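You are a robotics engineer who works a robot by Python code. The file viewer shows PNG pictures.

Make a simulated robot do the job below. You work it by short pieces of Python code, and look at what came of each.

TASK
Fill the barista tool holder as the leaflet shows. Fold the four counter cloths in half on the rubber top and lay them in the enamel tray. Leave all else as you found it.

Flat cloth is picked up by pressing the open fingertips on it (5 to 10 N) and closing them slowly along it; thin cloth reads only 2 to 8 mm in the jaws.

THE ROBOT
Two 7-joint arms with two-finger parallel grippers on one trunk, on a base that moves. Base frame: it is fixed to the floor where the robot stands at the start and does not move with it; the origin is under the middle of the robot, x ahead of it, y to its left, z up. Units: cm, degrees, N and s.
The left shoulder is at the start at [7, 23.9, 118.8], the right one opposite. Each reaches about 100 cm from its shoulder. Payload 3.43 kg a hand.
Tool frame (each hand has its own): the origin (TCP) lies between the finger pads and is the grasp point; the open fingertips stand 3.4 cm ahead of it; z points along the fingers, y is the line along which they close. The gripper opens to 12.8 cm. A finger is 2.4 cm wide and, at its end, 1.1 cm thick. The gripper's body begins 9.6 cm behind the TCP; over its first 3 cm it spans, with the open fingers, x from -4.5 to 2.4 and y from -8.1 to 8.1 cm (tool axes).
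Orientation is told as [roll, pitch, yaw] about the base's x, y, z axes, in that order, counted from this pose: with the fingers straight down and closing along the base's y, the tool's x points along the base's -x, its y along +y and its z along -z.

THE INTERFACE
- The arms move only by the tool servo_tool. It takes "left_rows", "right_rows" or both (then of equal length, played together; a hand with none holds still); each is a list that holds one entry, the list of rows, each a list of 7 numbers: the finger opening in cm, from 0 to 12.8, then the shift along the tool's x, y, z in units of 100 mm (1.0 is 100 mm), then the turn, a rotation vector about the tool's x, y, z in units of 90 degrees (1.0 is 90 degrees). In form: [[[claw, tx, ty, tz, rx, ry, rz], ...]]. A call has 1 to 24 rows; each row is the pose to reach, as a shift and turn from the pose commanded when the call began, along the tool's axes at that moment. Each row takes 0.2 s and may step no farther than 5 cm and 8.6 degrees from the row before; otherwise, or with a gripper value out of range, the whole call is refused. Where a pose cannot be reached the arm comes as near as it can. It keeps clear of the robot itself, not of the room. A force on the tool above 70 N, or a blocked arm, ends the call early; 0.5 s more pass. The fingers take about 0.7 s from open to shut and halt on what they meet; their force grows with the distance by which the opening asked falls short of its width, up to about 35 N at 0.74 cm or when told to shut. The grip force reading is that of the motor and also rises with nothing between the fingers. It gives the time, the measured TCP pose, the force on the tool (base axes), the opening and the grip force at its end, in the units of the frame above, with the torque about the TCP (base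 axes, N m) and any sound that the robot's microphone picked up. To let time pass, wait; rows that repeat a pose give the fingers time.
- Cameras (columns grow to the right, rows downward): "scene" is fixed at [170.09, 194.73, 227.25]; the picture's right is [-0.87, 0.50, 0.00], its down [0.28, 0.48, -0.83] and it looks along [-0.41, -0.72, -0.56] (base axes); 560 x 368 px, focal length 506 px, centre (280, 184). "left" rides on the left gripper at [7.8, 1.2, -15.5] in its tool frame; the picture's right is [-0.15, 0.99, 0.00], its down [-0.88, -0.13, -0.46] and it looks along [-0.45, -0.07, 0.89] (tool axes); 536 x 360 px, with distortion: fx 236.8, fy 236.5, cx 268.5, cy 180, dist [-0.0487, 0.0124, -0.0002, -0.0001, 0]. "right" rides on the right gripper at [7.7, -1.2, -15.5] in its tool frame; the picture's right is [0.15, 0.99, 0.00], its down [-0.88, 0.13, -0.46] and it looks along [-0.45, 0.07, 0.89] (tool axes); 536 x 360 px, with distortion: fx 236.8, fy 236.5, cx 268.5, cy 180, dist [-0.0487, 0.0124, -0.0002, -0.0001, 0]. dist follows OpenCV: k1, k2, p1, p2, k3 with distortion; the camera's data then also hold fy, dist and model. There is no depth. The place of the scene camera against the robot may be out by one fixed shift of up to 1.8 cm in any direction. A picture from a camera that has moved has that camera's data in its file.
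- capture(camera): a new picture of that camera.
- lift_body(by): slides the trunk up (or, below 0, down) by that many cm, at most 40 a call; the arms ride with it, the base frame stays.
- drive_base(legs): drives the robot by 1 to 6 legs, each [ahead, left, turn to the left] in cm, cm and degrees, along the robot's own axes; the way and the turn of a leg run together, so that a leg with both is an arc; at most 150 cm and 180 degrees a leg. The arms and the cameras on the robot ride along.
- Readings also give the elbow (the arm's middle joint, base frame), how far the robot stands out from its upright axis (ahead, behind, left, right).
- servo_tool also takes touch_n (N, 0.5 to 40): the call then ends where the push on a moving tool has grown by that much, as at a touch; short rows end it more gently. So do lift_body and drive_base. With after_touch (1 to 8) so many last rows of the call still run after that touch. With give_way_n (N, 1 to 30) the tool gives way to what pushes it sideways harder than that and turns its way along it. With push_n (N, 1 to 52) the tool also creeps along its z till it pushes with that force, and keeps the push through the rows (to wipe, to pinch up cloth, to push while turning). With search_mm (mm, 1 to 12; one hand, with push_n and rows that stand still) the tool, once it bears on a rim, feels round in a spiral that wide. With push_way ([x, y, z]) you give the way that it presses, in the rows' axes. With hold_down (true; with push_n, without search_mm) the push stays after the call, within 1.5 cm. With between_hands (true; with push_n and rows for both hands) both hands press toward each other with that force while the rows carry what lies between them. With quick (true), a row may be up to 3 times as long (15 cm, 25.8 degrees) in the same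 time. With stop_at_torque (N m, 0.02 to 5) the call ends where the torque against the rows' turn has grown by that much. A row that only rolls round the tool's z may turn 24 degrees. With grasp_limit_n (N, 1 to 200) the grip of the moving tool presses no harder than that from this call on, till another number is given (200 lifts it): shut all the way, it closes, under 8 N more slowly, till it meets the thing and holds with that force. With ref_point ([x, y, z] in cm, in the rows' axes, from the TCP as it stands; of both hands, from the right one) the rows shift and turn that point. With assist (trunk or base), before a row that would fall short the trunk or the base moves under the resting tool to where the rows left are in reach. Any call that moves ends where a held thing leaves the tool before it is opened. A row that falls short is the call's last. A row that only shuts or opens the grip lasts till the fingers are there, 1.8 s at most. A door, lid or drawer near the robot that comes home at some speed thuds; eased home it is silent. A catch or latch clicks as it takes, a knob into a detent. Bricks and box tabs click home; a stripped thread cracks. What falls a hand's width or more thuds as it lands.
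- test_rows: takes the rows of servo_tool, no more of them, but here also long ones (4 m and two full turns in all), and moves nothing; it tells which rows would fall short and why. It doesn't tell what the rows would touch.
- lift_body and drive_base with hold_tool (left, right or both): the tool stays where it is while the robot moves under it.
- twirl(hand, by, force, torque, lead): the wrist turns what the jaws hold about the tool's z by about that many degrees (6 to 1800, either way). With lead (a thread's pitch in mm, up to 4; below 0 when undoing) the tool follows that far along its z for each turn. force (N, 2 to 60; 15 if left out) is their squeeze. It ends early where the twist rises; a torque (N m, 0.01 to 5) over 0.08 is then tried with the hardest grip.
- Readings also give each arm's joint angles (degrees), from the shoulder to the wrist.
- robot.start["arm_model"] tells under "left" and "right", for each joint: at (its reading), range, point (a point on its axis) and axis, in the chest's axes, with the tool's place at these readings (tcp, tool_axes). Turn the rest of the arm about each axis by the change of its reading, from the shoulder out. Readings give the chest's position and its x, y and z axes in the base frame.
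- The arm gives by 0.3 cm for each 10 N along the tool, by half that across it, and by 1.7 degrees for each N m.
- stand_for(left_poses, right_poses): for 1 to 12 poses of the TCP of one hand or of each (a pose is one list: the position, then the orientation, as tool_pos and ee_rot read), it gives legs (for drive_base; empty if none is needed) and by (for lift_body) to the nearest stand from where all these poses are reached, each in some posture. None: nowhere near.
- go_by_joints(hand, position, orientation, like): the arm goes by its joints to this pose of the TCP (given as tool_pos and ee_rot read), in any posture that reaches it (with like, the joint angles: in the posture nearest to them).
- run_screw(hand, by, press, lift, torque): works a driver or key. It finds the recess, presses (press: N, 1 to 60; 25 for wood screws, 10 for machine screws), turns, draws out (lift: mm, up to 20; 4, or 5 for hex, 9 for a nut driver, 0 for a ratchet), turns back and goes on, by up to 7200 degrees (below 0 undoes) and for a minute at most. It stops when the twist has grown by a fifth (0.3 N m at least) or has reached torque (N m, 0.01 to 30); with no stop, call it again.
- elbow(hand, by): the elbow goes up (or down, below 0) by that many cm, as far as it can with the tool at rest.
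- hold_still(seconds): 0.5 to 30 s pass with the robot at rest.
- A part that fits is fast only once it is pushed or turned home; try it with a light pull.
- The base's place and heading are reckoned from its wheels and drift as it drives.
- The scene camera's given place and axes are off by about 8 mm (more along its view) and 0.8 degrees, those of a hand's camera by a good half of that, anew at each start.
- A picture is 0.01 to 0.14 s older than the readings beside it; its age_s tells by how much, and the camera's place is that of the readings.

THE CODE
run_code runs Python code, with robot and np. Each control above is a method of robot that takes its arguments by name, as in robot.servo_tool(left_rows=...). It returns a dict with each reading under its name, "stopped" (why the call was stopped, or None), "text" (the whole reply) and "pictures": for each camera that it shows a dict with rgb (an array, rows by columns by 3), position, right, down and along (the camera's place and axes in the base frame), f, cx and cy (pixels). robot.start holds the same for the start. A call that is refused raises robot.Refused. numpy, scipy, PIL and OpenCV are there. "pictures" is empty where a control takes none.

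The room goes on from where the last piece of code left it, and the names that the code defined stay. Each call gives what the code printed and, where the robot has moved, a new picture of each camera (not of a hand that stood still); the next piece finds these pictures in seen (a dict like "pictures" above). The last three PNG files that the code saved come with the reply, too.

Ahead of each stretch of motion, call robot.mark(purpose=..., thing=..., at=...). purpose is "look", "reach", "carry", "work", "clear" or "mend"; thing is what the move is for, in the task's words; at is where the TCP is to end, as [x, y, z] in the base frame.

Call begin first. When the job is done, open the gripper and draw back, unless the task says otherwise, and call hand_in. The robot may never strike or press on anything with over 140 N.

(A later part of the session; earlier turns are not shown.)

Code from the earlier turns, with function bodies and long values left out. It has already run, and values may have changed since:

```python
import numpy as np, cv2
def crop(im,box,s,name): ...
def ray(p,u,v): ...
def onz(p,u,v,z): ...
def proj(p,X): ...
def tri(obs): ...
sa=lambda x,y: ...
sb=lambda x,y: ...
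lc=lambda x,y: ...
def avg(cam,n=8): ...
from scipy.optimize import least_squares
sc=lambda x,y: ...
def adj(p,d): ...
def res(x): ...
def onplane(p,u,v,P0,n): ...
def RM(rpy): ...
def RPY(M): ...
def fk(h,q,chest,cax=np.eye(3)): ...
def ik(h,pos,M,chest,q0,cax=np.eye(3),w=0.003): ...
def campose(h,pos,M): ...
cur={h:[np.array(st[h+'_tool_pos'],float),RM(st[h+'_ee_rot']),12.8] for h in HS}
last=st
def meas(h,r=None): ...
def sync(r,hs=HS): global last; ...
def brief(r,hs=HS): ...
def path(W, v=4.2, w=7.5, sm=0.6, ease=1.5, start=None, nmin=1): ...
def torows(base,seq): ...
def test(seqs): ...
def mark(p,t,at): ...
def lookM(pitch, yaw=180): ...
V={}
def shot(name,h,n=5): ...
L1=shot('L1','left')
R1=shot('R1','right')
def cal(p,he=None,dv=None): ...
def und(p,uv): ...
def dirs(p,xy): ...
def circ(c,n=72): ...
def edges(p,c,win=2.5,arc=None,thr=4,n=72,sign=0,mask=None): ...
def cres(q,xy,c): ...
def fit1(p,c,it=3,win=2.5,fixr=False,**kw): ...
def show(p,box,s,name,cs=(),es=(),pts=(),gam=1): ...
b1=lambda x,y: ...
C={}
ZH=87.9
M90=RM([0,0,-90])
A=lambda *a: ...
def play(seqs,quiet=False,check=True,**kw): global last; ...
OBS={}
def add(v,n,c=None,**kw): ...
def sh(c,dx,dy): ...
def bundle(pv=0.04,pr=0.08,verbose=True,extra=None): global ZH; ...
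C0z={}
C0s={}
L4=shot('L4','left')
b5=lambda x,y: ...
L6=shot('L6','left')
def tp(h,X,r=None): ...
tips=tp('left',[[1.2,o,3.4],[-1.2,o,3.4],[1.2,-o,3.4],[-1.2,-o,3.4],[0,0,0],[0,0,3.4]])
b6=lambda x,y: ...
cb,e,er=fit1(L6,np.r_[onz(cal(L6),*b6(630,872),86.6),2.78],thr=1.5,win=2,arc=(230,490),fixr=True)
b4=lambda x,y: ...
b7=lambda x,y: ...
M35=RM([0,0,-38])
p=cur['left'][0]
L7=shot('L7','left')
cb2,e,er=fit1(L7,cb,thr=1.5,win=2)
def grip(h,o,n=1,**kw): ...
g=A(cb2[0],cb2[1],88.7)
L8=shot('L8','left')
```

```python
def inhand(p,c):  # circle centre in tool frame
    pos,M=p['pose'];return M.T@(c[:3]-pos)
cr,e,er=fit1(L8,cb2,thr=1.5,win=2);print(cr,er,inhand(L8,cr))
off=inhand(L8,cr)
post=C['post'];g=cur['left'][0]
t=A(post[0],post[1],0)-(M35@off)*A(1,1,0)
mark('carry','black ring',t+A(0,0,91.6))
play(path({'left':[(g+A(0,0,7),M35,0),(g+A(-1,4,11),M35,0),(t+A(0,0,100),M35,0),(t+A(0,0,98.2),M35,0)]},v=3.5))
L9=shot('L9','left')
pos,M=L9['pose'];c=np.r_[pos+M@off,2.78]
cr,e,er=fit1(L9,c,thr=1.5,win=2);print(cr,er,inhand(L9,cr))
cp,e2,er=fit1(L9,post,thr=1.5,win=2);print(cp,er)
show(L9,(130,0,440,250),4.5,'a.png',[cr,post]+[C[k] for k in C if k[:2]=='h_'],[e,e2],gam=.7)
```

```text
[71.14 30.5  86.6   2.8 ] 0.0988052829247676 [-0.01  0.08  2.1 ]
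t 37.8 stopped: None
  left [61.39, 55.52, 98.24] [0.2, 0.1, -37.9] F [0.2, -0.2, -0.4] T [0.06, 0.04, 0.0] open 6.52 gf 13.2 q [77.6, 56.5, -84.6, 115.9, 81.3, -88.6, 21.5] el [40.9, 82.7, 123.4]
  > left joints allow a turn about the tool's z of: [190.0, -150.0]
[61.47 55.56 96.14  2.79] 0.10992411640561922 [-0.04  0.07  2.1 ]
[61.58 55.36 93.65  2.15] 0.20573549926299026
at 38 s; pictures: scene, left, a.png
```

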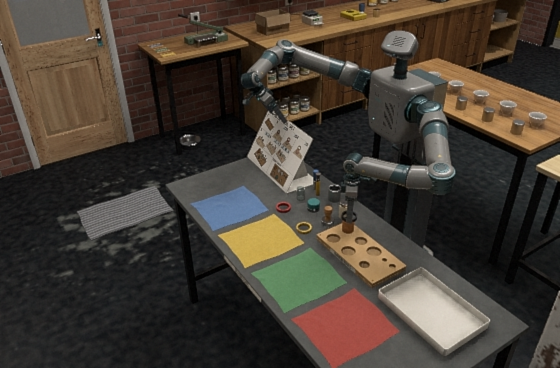

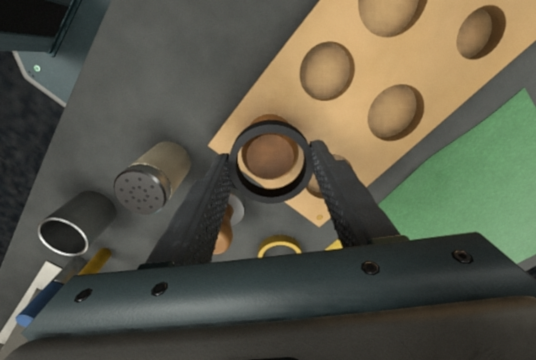

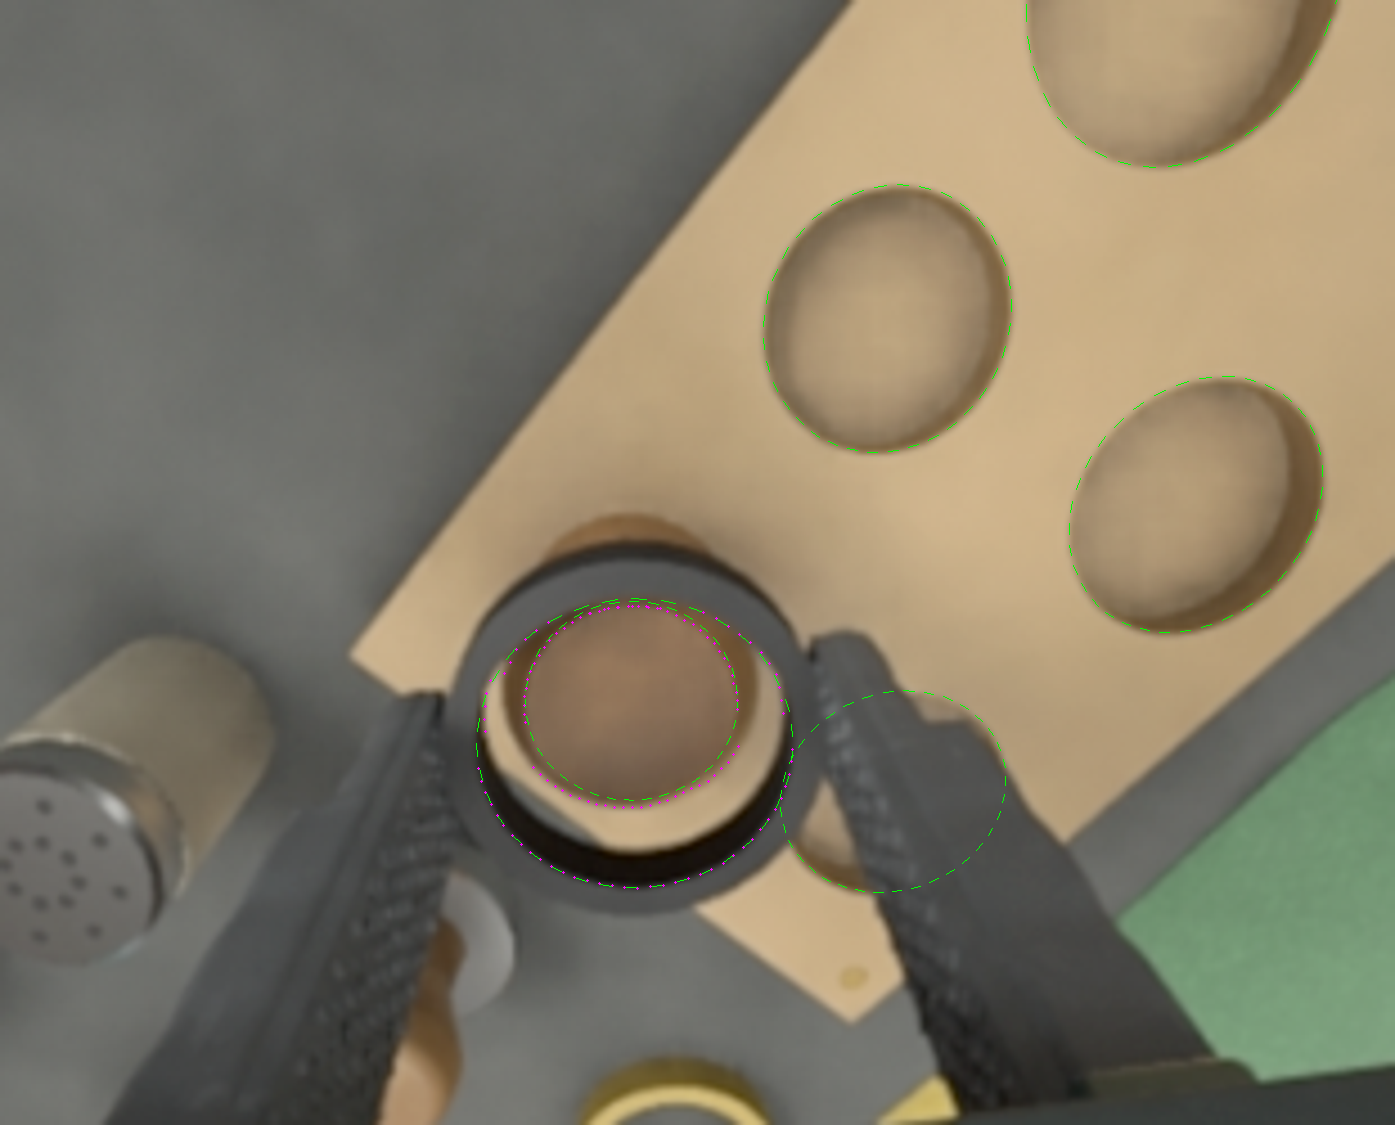

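```python
def down(h,z,touch=5,v=.5,dxy=(0,0),quiet=False):
    global last
    p0,M,o=cur[h];p0=p0.copy();p1=A(p0[0]+dxy[0],p0[1]+dxy[1],z)
    n=int(np.clip(np.ceil(abs(p0[2]-z)/v),1,24));seq=[]
    for i in range(1,n+1):
        p=p1.copy();p[2]=p0[2]+(z-p0[2])*i/n;seq.append((p,M,o))
    r=robot.servo_tool(**{h+'_rows':[torows(cur[h],seq)]},touch_n=touch);last=r
    cur[h]=[p1.copy(),M,o]
    if r['stopped']: cur[h][0][2]=r[h+'_tool_pos'][2]
    if not quiet: brief(r,[h])
    return r
for n in('h_shaker','h_cup','h_teal','h_glass'):add('L9',n)
add('L9','shaker')
bundle(verbose=False);print(C['post'])
mark('carry','black ring',t+A(0,0,91.5))
r=down('left',91.1,5,dxy=(.03,-.08))
```

```text
L9 h_shaker [60.99 64.22 87.84  2.73] 72 0.08
L9 h_cup [60.47 72.43 87.84  3.15] 33 0.08
L9 h_teal [69.47 66.76 87.84  3.03] 72 0.09
L9 h_glass [68.87 76.79 87.84  2.23] 72 0.1
L9 shaker [54.9  43.8  93.65  2.4 ] 62 0.19
cost 181.5 HE {'left': array([-0.12, -0.16,  0.45,  0.17, -0.36, -0.13]), 'right': array([-0.13,  0.12,  0.11,  0.01, -0.14, -0.34])} sd [0.06 0.05 0.07 0.06 0.07 0.11] ZH 87.85 0.08
[61.48 55.46 93.63  2.11]
t 41.6 stopped: stopped in row 15 (left hand): the force on the tool changed by as much as was asked; the commanded pose now lies on the row's line, as far along as the tool got
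  left [61.41, 55.33, 91.48] [0.2, 0.1, -37.9] F [0.4, -0.2, 0.9] T [0.03, 0.03, 0.02] open 6.52 gf 13.0 q [71.1, 55.2, -86.6, 113.1, 75.0, -83.2, 20.9] el [40.9, 82.1, 120.2]
  > left joints allow a turn about the tool's z of: [190.0, -150.0]
  > stopped in row 15 (left hand): the force on the tool changed by as much as was asked; the commanded pose now lies on the row's line, as far along as the tool got
at 42 s; pictures: scene, left
```

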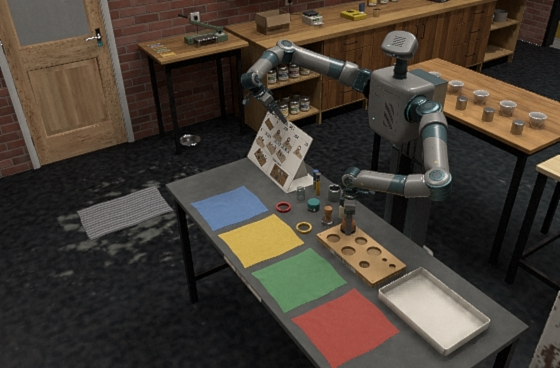

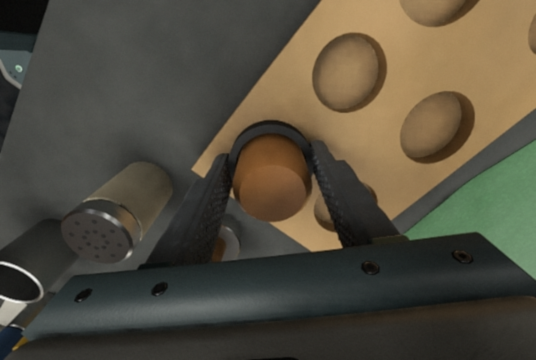

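```python
def resync(h):
    p,M=meas(h);cur[h][0]=p;cur[h][1]=M
mark('clear','black ring',cur['left'][0]+A(0,0,7))
grip('left',8.5,quiet=True)
g=A(C['red'][0],C['red'][1],88.7);p=cur['left'][0]
mark('reach','red ring',g)
play(path({'left':[(A(p[0],p[1],99.5),M35,8.5),(A(70,40,100),M35,8.5),(g+A(0,1,7),M35,8.5),(g+A(0,0,2.6),M35,8.5)]}))
La=shot('La','left')
c,e,er=fit1(La,C['red'],sign=-1,win=2);print(c,er,len(e))
```

```text
t 46.1 stopped: None
  left [76.26, 24.13, 91.3] [0.2, 0.2, -37.9] F [0.0, -0.2, 0.1] T [0.04, 0.0, 0.0] open 8.53 gf 0.1 q [75.7, 8.6, -86.8, 69.1, 76.1, -86.0, 22.9] el [56.6, 51.9, 118.4]
  > left joints allow a turn about the tool's z of: [190.0, -150.0]
[76.15 24.16 86.61  3.43] 0.09641600169922546 72
at 46 s; pictures: scene, left
```

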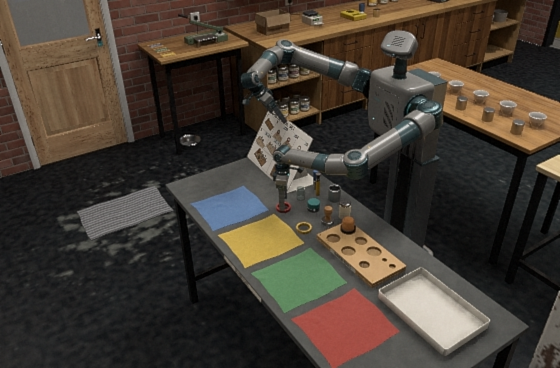

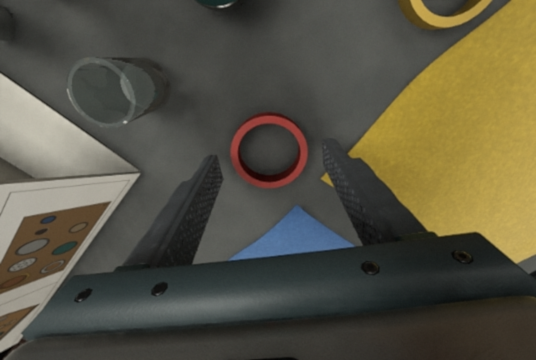

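```python
def ring_to_post(name,c,tag):
    g=A(c[0],c[1],88.7)
    mark('reach',name,g)
    play(path({'left':[(g,M35,8.4)]},v=1.3,ease=1),quiet=True)
    r=grip('left',0,grasp_limit_n=15)
    assert 6.3<r['left_opening']<6.8
    p=shot(tag+'g','left');cr,e,er=fit1(p,c,sign=-1,win=2);off=inhand(p,cr);print(cr,er,off)
    post=C['post'];t=A(post[0],post[1],0)-(M35@off)*A(1,1,0)
    mark('carry',name,t+A(0,0,93))
    d=(t-g)*A(1,1,0);d/=np.linalg.norm(d)
    play(path({'left':[(g+A(0,0,7),M35,0),(g+d*3+A(0,0,11),M35,0),(t+A(0,0,100),M35,0),(t+A(0,0,98.2),M35,0)]},v=3.8))
    p=shot(tag+'h','left');pos,M=p['pose']
    cr,e,er=fit1(p,np.r_[pos+M@off,c[3]],sign=0,win=1.5);print(cr,er,inhand(p,cr),'post',post)
    for n in('h_shaker','h_teal'):print(n,fit1(p,C[n])[0]-C[n])
    show(p,(130,0,440,250),4,'a.png',[cr,post]+[C[k] for k in C if k[:2]=='h_'],[e],gam=.7)
    return cr
cr=ring_to_post('red ring',c,'red')
```

```text
t 48.6 stopped: None
  left [76.15, 24.21, 88.65] [0.3, 0.1, -37.9] F [0.3, 0.0, 0.9] T [0.02, -0.07, -0.01] open 6.69 gf 13.1 q [73.6, 8.3, -87.3, 67.8, 74.5, -84.2, 22.2] el [56.2, 51.6, 116.9]
  > left joints allow a turn about the tool's z of: [190.0, -190.0]
[76.22 24.3  86.61  3.43] 0.10157903928082121 [-0.    0.1   2.04]
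t 52.6 stopped: None
  left [61.39, 55.42, 98.17] [-0.1, 0.2, -37.9] F [-0.1, -0.4, -0.1] T [0.07, -0.03, 0.01] open 6.69 gf 13.6 q [76.5, 56.4, -83.1, 115.7, 81.3, -89.2, 21.2] el [40.9, 82.6, 123.0]
  > left joints allow a turn about the tool's z of: [190.0, -150.0]
[61.44 55.47 96.13  3.43] 0.21152886350939448 [-0.01  0.07  2.04] post [61.48 55.46 93.63  2.11]
h_shaker [ 0.02 -0.01  0.    0.  ]
h_teal [0.04 0.   0.   0.  ]
at 53 s; pictures: scene, left, a.png
```

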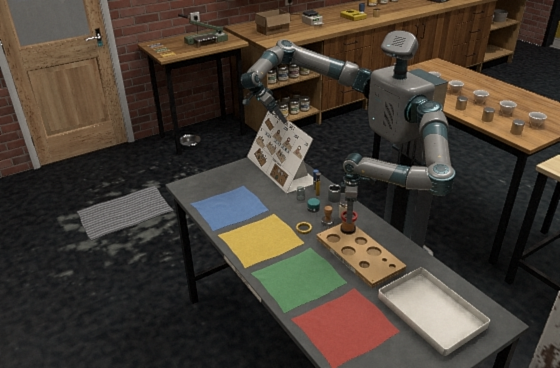

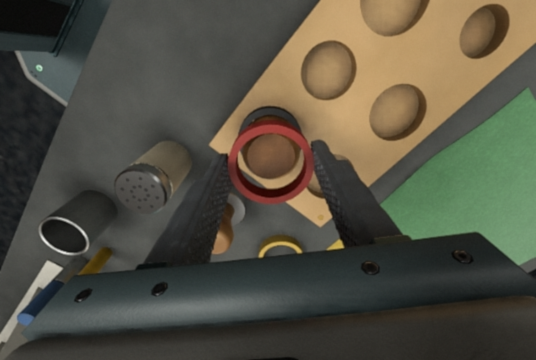

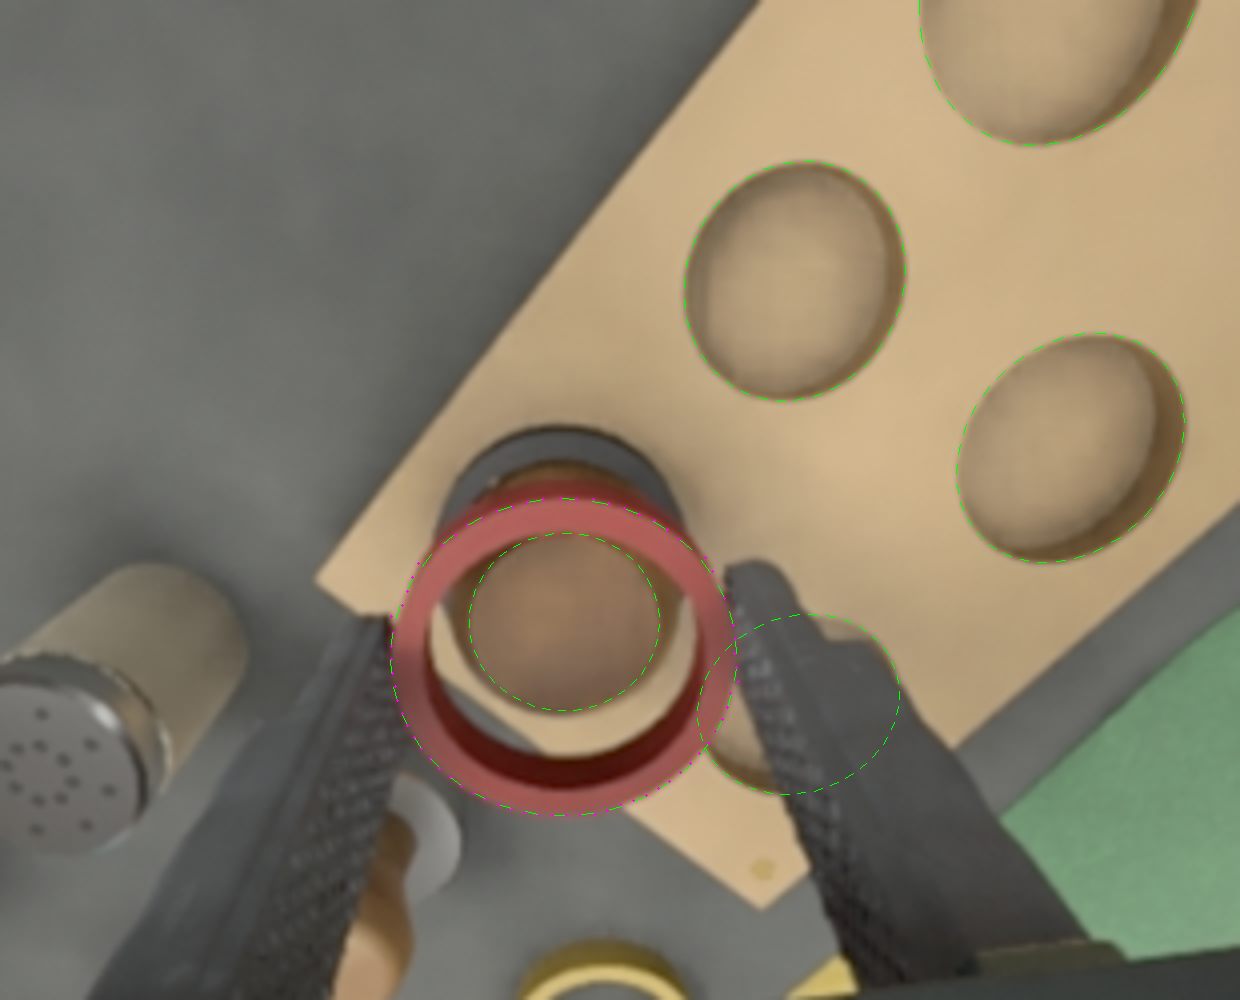

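```python
d=(C['post']-cr)[:2]
mark('carry','red ring',A(*cur['left'][0][:2],93))
r=down('left',92.6,5,dxy=d)
assert r['left_tool_pos'][2]<93.3
mark('clear','red ring',cur['left'][0]+A(0,0,6))
grip('left',8.5,quiet=True)
g=A(C['yel'][0],C['yel'][1],88.7);p=cur['left'][0]
mark('reach','yellow ring',g)
play(path({'left':[(A(p[0],p[1],99.5),M35,8.5),(A(73,46,99.5),M35,8.5),(g+A(0,0,6),M35,8.5),(g+A(0,0,2.6),M35,8.5)]}))
La=shot('La','left')
c,e,er=fit1(La,C['yel'],sign=-1,win=2);print(c,er,len(e))
```

```text
t 55.7 stopped: stopped in row 12 (left hand): the force on the tool changed by as much as was asked; the commanded pose now lies on the row's line, as far along as the tool got
  left [61.42, 55.38, 93.02] [0.0, 0.2, -37.9] F [0.4, -0.2, 0.8] T [0.1, 0.01, 0.01] open 6.69 gf 13.0 q [71.6, 55.5, -84.7, 113.7, 76.4, -85.1, 20.6] el [40.8, 82.2, 120.5]
  > left joints allow a turn about the tool's z of: [190.0, -150.0]
  > stopped in row 12 (left hand): the force on the tool changed by as much as was asked; the commanded pose now lies on the row's line, as far along as the tool got
t 59.4 stopped: None
  left [76.15, 42.58, 91.3] [-0.1, 0.2, -37.9] F [0.3, -0.4, 0.3] T [0.08, 0.05, 0.02] open 8.48 gf 0.1 q [74.0, 29.6, -84.1, 81.5, 76.5, -85.9, 14.0] el [52.5, 67.0, 118.4]
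  > left joints allow a turn about the tool's z of: [180.0, -160.0]
[76.13 42.44 86.59  3.44] 0.028480396286850437 72
at 59 s; pictures: scene, left
```

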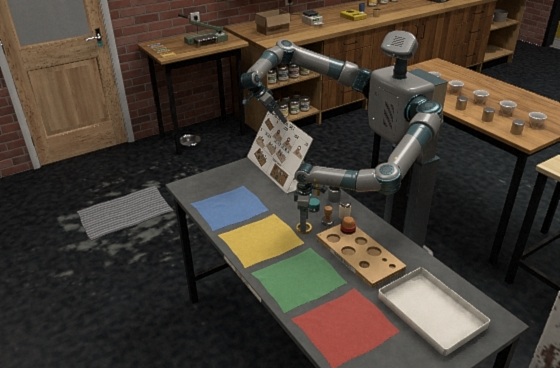

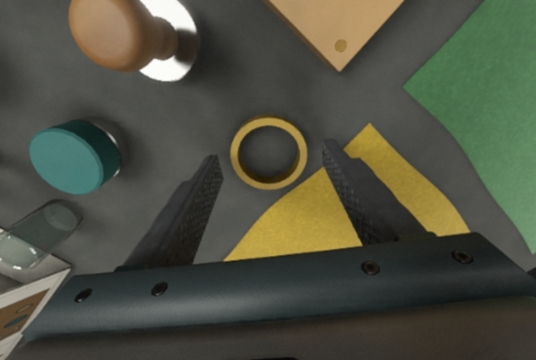

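```python
g=A(c[0],c[1],88.8)
mark('reach','yellow ring',g)
play(path({'left':[(g,M35,7.8)]},v=1.3,ease=1),quiet=True)
r=grip('left',0,grasp_limit_n=15)
assert 6.3<r['left_opening']<6.85
p=shot('yg','left');cr,e,er=fit1(p,c,sign=-1,win=2);off=inhand(p,cr);print(cr,er,off)
post=C['post'];t=A(post[0],post[1],0)-(M35@off)*A(1,1,0)
mark('carry','yellow ring',t+A(0,0,94.6))
play(path({'left':[(g+A(0,0,7),M35,0),(g+A(-2.5,2.5,11),M35,0),(t+A(0,0,100),M35,0),(t+A(0,0,98.3),M35,0)]},v=3.8))
p=shot('yh','left');pos,M=p['pose']
cr,e,er=fit1(p,np.r_[pos+M@off,c[3]],sign=0,win=1.5);print(cr,er,inhand(p,cr),'post',post)
for n in('h_shaker','h_teal'):print(n,fit1(p,C[n])[0]-C[n])
show(p,(130,0,440,250),4,'a.png',[cr,post]+[C[k] for k in C if k[:2]=='h_'],[e],gam=.7)
```

```text
t 61.3 stopped: None
  left [76.1, 42.54, 88.81] [-0.2, 0.2, -37.9] F [0.1, -0.3, 0.4] T [0.07, 0.02, 0.0] open 6.57 gf 13.0 q [72.0, 29.0, -84.5, 80.0, 75.1, -84.1, 13.3] el [52.3, 66.6, 117.1]
  > left joints allow a turn about the tool's z of: [180.0, -160.0]
[76.19 42.55 86.59  3.46] 0.10286021008831384 [-0.07  0.07  2.22]
t 64.3 stopped: None
  left [61.37, 55.51, 98.31] [0.0, 0.2, -37.9] F [0.5, -0.2, -0.2] T [0.04, 0.08, 0.0] open 6.57 gf 12.8 q [75.7, 56.4, -81.8, 115.8, 81.2, -90.1, 21.1] el [40.8, 82.6, 122.6]
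  > left joints allow a turn about the tool's z of: [190.0, -150.0]
[61.45 55.53 96.09  3.45] 0.17091627774257467 [-0.06  0.07  2.22] post [61.48 55.46 93.63  2.11]
h_shaker [ 0.02 -0.01  0.   -0.  ]
h_teal [ 0.04 -0.01  0.    0.  ]
at 64 s; pictures: scene, left, a.png
```

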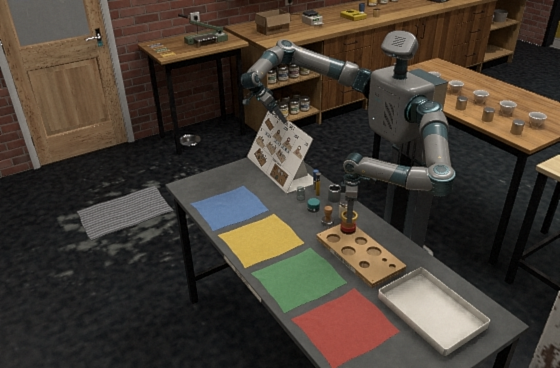

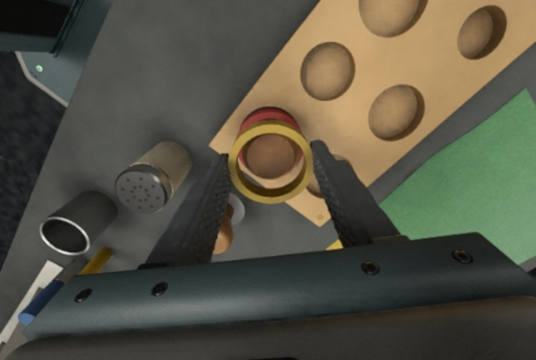

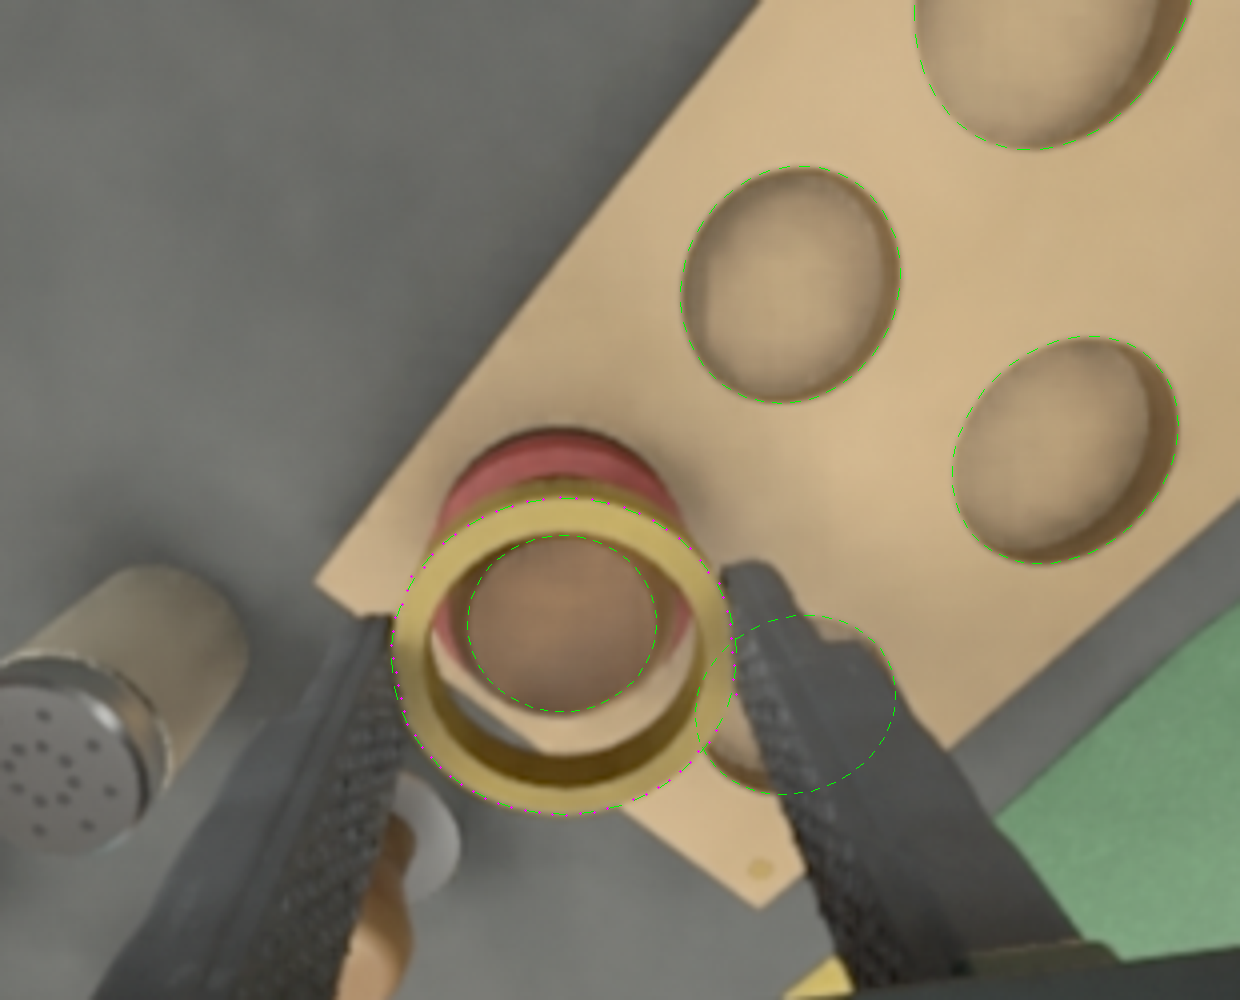

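```python
d=(C['post']-cr)[:2]
mark('carry','yellow ring',A(*cur['left'][0][:2],94.6))
r=down('left',94.2,5,dxy=d)
assert r['left_tool_pos'][2]<95
mark('clear','yellow ring',cur['left'][0]+A(0,0,5))
grip('left',8.3,quiet=True)
M70=RM([0,0,-70])
g=A(C['shaker'][0],C['shaker'][1],93.0);p=cur['left'][0]
mark('reach','shaker',g)
play(path({'left':[(A(p[0],p[1],100),M35,8.3),(g+A(0,1,7),M70,7.6),(g+A(0,0,5.3),M70,7.6)]}))
La=shot('Lsh','left')
c,e,er=fit1(La,C['shaker'],win=2);print(c,er,len(e))
show(La,(60,0,440,270),4,'a.png',[c,A(c[0],c[1],85.1,2.55),C['teal']],[e],gam=.7)
```

```text
t 66.8 stopped: stopped in row 9 (left hand): the force on the tool changed by as much as was asked; the commanded pose now lies on the row's line, as far along as the tool got
  left [61.44, 55.4, 94.68] [0.0, 0.1, -37.9] F [0.7, 0.0, 0.4] T [0.04, 0.07, 0.0] open 6.57 gf 12.3 q [72.2, 55.8, -82.9, 114.5, 77.6, -87.2, 20.7] el [40.8, 82.3, 120.9]
  > left joints allow a turn about the tool's z of: [190.0, -150.0]
  > stopped in row 9 (left hand): the force on the tool changed by as much as was asked; the commanded pose now lies on the row's line, as far along as the tool got
t 69.7 stopped: None
  left [54.83, 43.89, 98.3] [0.0, 0.1, -69.8] F [0.4, 0.0, 0.3] T [0.02, 0.08, 0.01] open 7.56 gf 0.1 q [75.7, 45.2, -84.0, 128.1, 79.2, -92.9, 12.6] el [46.7, 76.8, 121.0]
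  > left joints allow a turn about the tool's z of: [180.0, -160.0]
[54.94 43.93 93.69  2.4 ] 0.09757850469946146 67
at 70 s; pictures: scene, left, a.png
```

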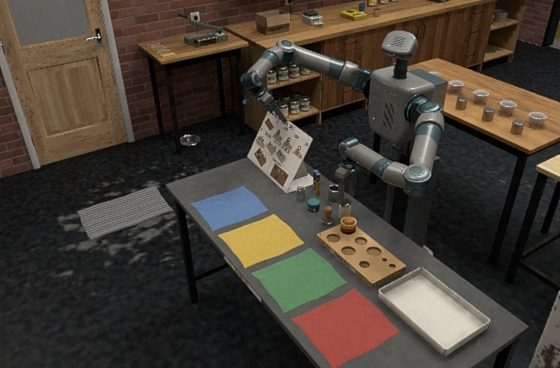

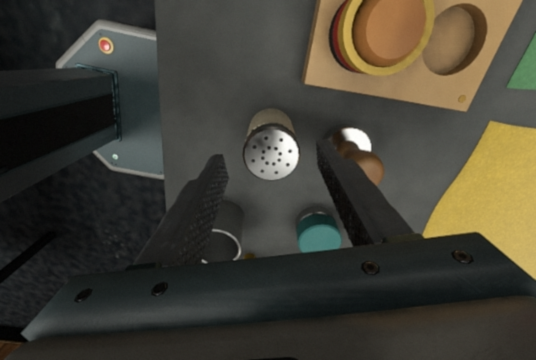

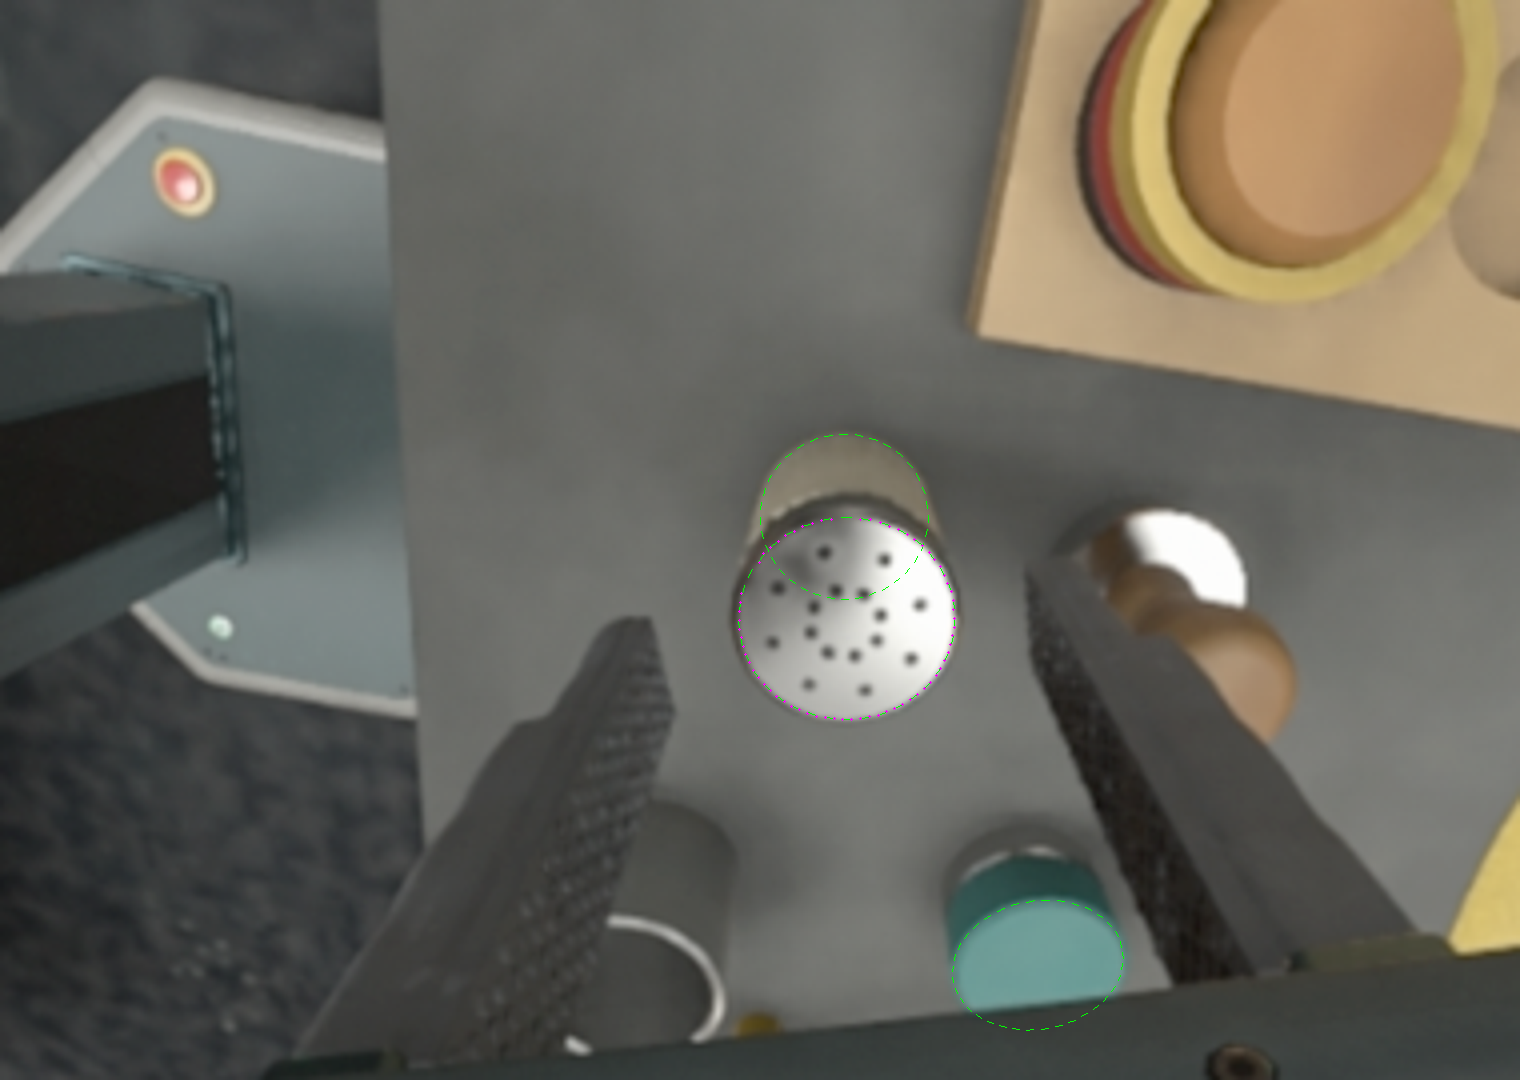

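```python
ZT=85.1
g=A(c[0],c[1],92.6)
mark('reach','shaker',g)
play(path({'left':[(g,M70,7.0)]},v=2.2,ease=1),quiet=True)
r=grip('left',0,grasp_limit_n=20)
assert 4.5<r['left_opening']<5.4
p=shot('shg','left');cr,e,er=fit1(p,c,win=2);off=inhand(p,cr);print(cr,er,off)
H=C['h_shaker'];t=A(H[0],H[1],0)-(M70@off)*A(1,1,0);hz=g[2]-ZT
mark('carry','shaker',t+A(0,0,86+hz))
play(path({'left':[(g+A(0,0,10),M70,0),(g+A(.5,5,11.3),M70,0),(t+A(0,0,g[2]+11),M70,0),(t+A(0,0,ZH+1.0+hz),M70,0)]},v=3.8))
p=shot('shh','left');pos,M=p['pose']
cr,e,er=fit1(p,np.r_[pos+M@off,c[3]],win=1.5);print(cr,er,inhand(p,cr),'hole',H)
for n in('h_cup','h_teal','h_glass'):print(n,fit1(p,C[n])[0]-C[n])
show(p,(130,0,440,250),4,'a.png',[cr,A(cr[0],cr[1],pos[2]-hz,2.55)]+[C[k] for k in C if k[:2]=='h_'],[e],gam=.7)
```

```text
t 72.5 stopped: None
  left [54.9, 43.92, 92.6] [-0.2, 0.0, -69.8] F [0.1, -0.5, 0.4] T [-0.02, 0.06, -0.01] open 5.12 gf 17.0 q [70.1, 44.9, -86.7, 125.5, 72.2, -89.3, 10.7] el [45.9, 76.6, 117.8]
  > left joints allow a turn about the tool's z of: [190.0, -170.0]
[54.93 43.88 93.69  2.43] 0.32629939651542994 [-0.05  0.01 -1.09]
t 75.4 stopped: None
  left [60.95, 64.37, 96.38] [-0.2, 0.0, -69.8] F [0.0, -0.3, -1.4] T [0.06, 0.0, 0.01] open 5.12 gf 17.9 q [74.2, 65.6, -82.8, 112.0, 81.2, -85.7, -23.2] el [35.1, 86.4, 123.2]
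  > left joints allow a turn about the tool's z of: [150.0, -190.0]
[61.02 64.37 97.47  2.41] 0.30711098517973884 [-0.02  0.06 -1.09] hole [60.94 64.23 87.85  2.72]
h_cup [ 0.07  0.04  0.   -0.  ]
h_teal [0.08 0.04 0.   0.01]
h_glass [0.07 0.04 0.   0.01]
at 75 s; pictures: scene, left, a.png
```

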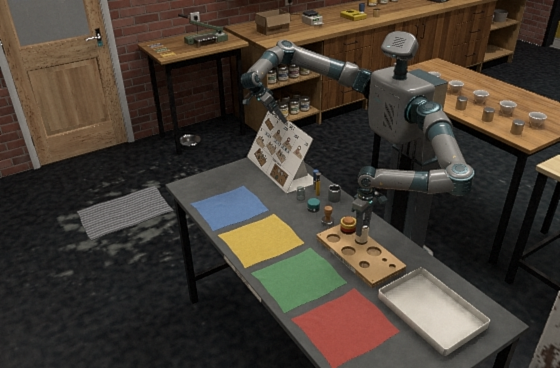

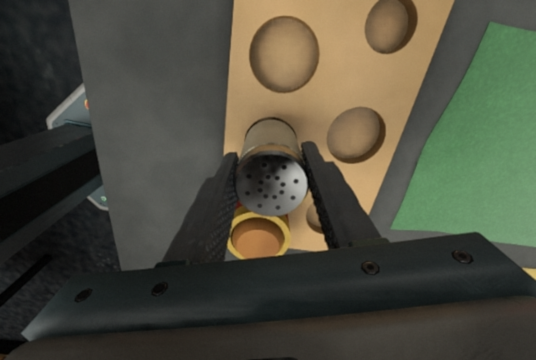

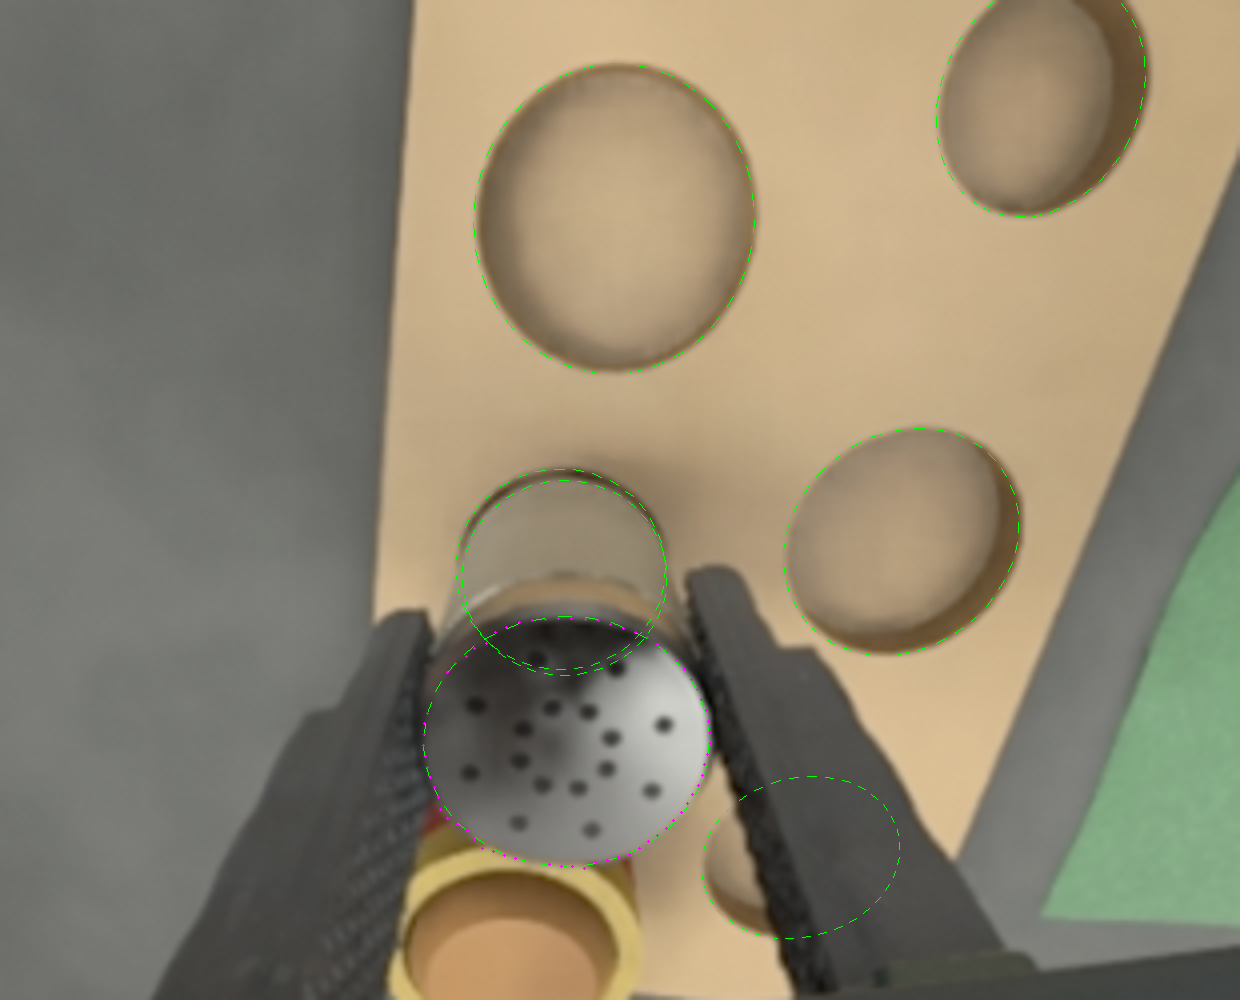

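```python
for n in('h_cup','h_teal','h_glass'):add('shh',n)
mark('carry','shaker',t+A(0,0,86+hz))
r=down('left',85.3+hz,5,v=.35,dxy=(0,-.08));print('bottom at',r['left_tool_pos'][2]-hz)
```

```text
shh h_cup [60.5  72.44 87.85  3.12] 72 0.09
shh h_teal [69.46 66.8  87.85  3.03] 72 0.1
shh h_glass [68.84 76.78 87.85  2.23] 54 0.09
t 78.0 stopped: stopped in row 10 (left hand): the force on the tool changed by as much as was asked; the commanded pose now lies on the row's line, as far along as the tool got
  left [60.9, 64.22, 93.78] [-0.1, 0.0, -69.8] F [0.2, -0.3, 0.7] T [0.07, -0.07, 0.02] open 5.12 gf 17.8 q [71.6, 65.0, -83.4, 111.2, 79.0, -83.3, -23.1] el [35.2, 86.2, 122.2]
  > left joints allow a turn about the tool's z of: [150.0, -190.0]
  > stopped in row 10 (left hand): the force on the tool changed by as much as was asked; the commanded pose now lies on the row's line, as far along as the tool got
bottom at 86.28
at 78 s; pictures: scene, left
```

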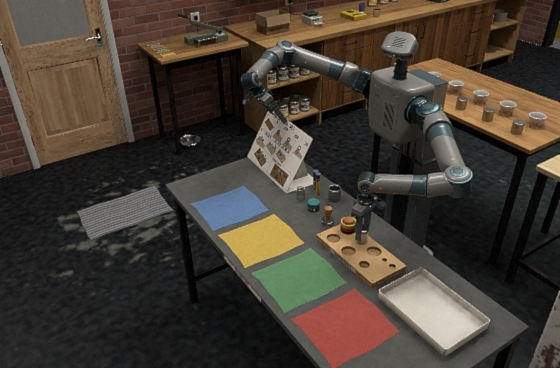

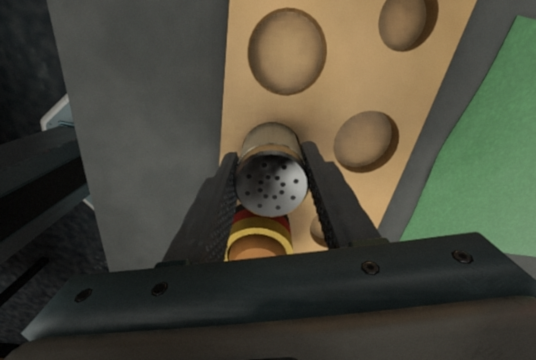

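```python
# hole floor height from a picture
pp=V['shh']
for n in('h_teal','h_glass'):
    c0=fit1(pp,C[n])[0];c=c0.copy();c[2]=86.25
    e=edges(pp,c,arc=(-40,40),win=2.5,sign=-1,thr=2);xy=und(pp,e);s=least_squares(lambda z:cres(cal(pp),xy,A(c[0],c[1],z[0],c[3])),[86.3]);print(n,len(e),s.x)
print('cup rim',tri([(cal(L1),*b1(293,181)),(cal(R1),*b7(691,272))]))
cc=tri([(cal(L1),*b1(293,181)),(cal(R1),*b7(691,272))])[0]
mark('clear','shaker',cur['left'][0]+A(0,0,6))
grip('left',7.0,quiet=True)
g=A(cc[0],cc[1],91.0);p=cur['left'][0]
mark('reach','dosing cup',g)
play(path({'left':[(A(p[0],p[1],101.5),M70,7.0),(A(52,36,101),M70,8.2),(g+A(0,0,5.3),M70,8.2)]}))
La=shot('Lcup','left')
C['cup']=A(cc[0],cc[1],cc[2],3.0)
c,e,er=fit1(La,C['cup'],win=2,sign=-1);print(c,er,len(e))
show(La,(60,0,440,270),4,'a.png',[c,A(c[0],c[1],85.1,c[3]),C['teal']],[e],gam=.7)
```

```text
h_teal 17 [86.32]
h_glass 17 [86.32]
cup rim (array([50.97, 29.85, 91.54]), [0.02, 0.02])
t 82.5 stopped: None
  left [50.98, 29.91, 96.25] [0.1, 0.2, -70.1] F [0.0, -0.4, 0.0] T [0.06, -0.01, 0.01] open 8.04 gf 0.0 q [74.2, 24.5, -87.0, 126.6, 76.1, -95.8, 31.2] el [53.9, 63.5, 117.5]
  > left joints allow a turn about the tool's z of: [200.0, -140.0]
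[51.1  29.84 91.54  2.95] 0.12268810692915122 50
at 83 s; pictures: scene, left, a.png
```

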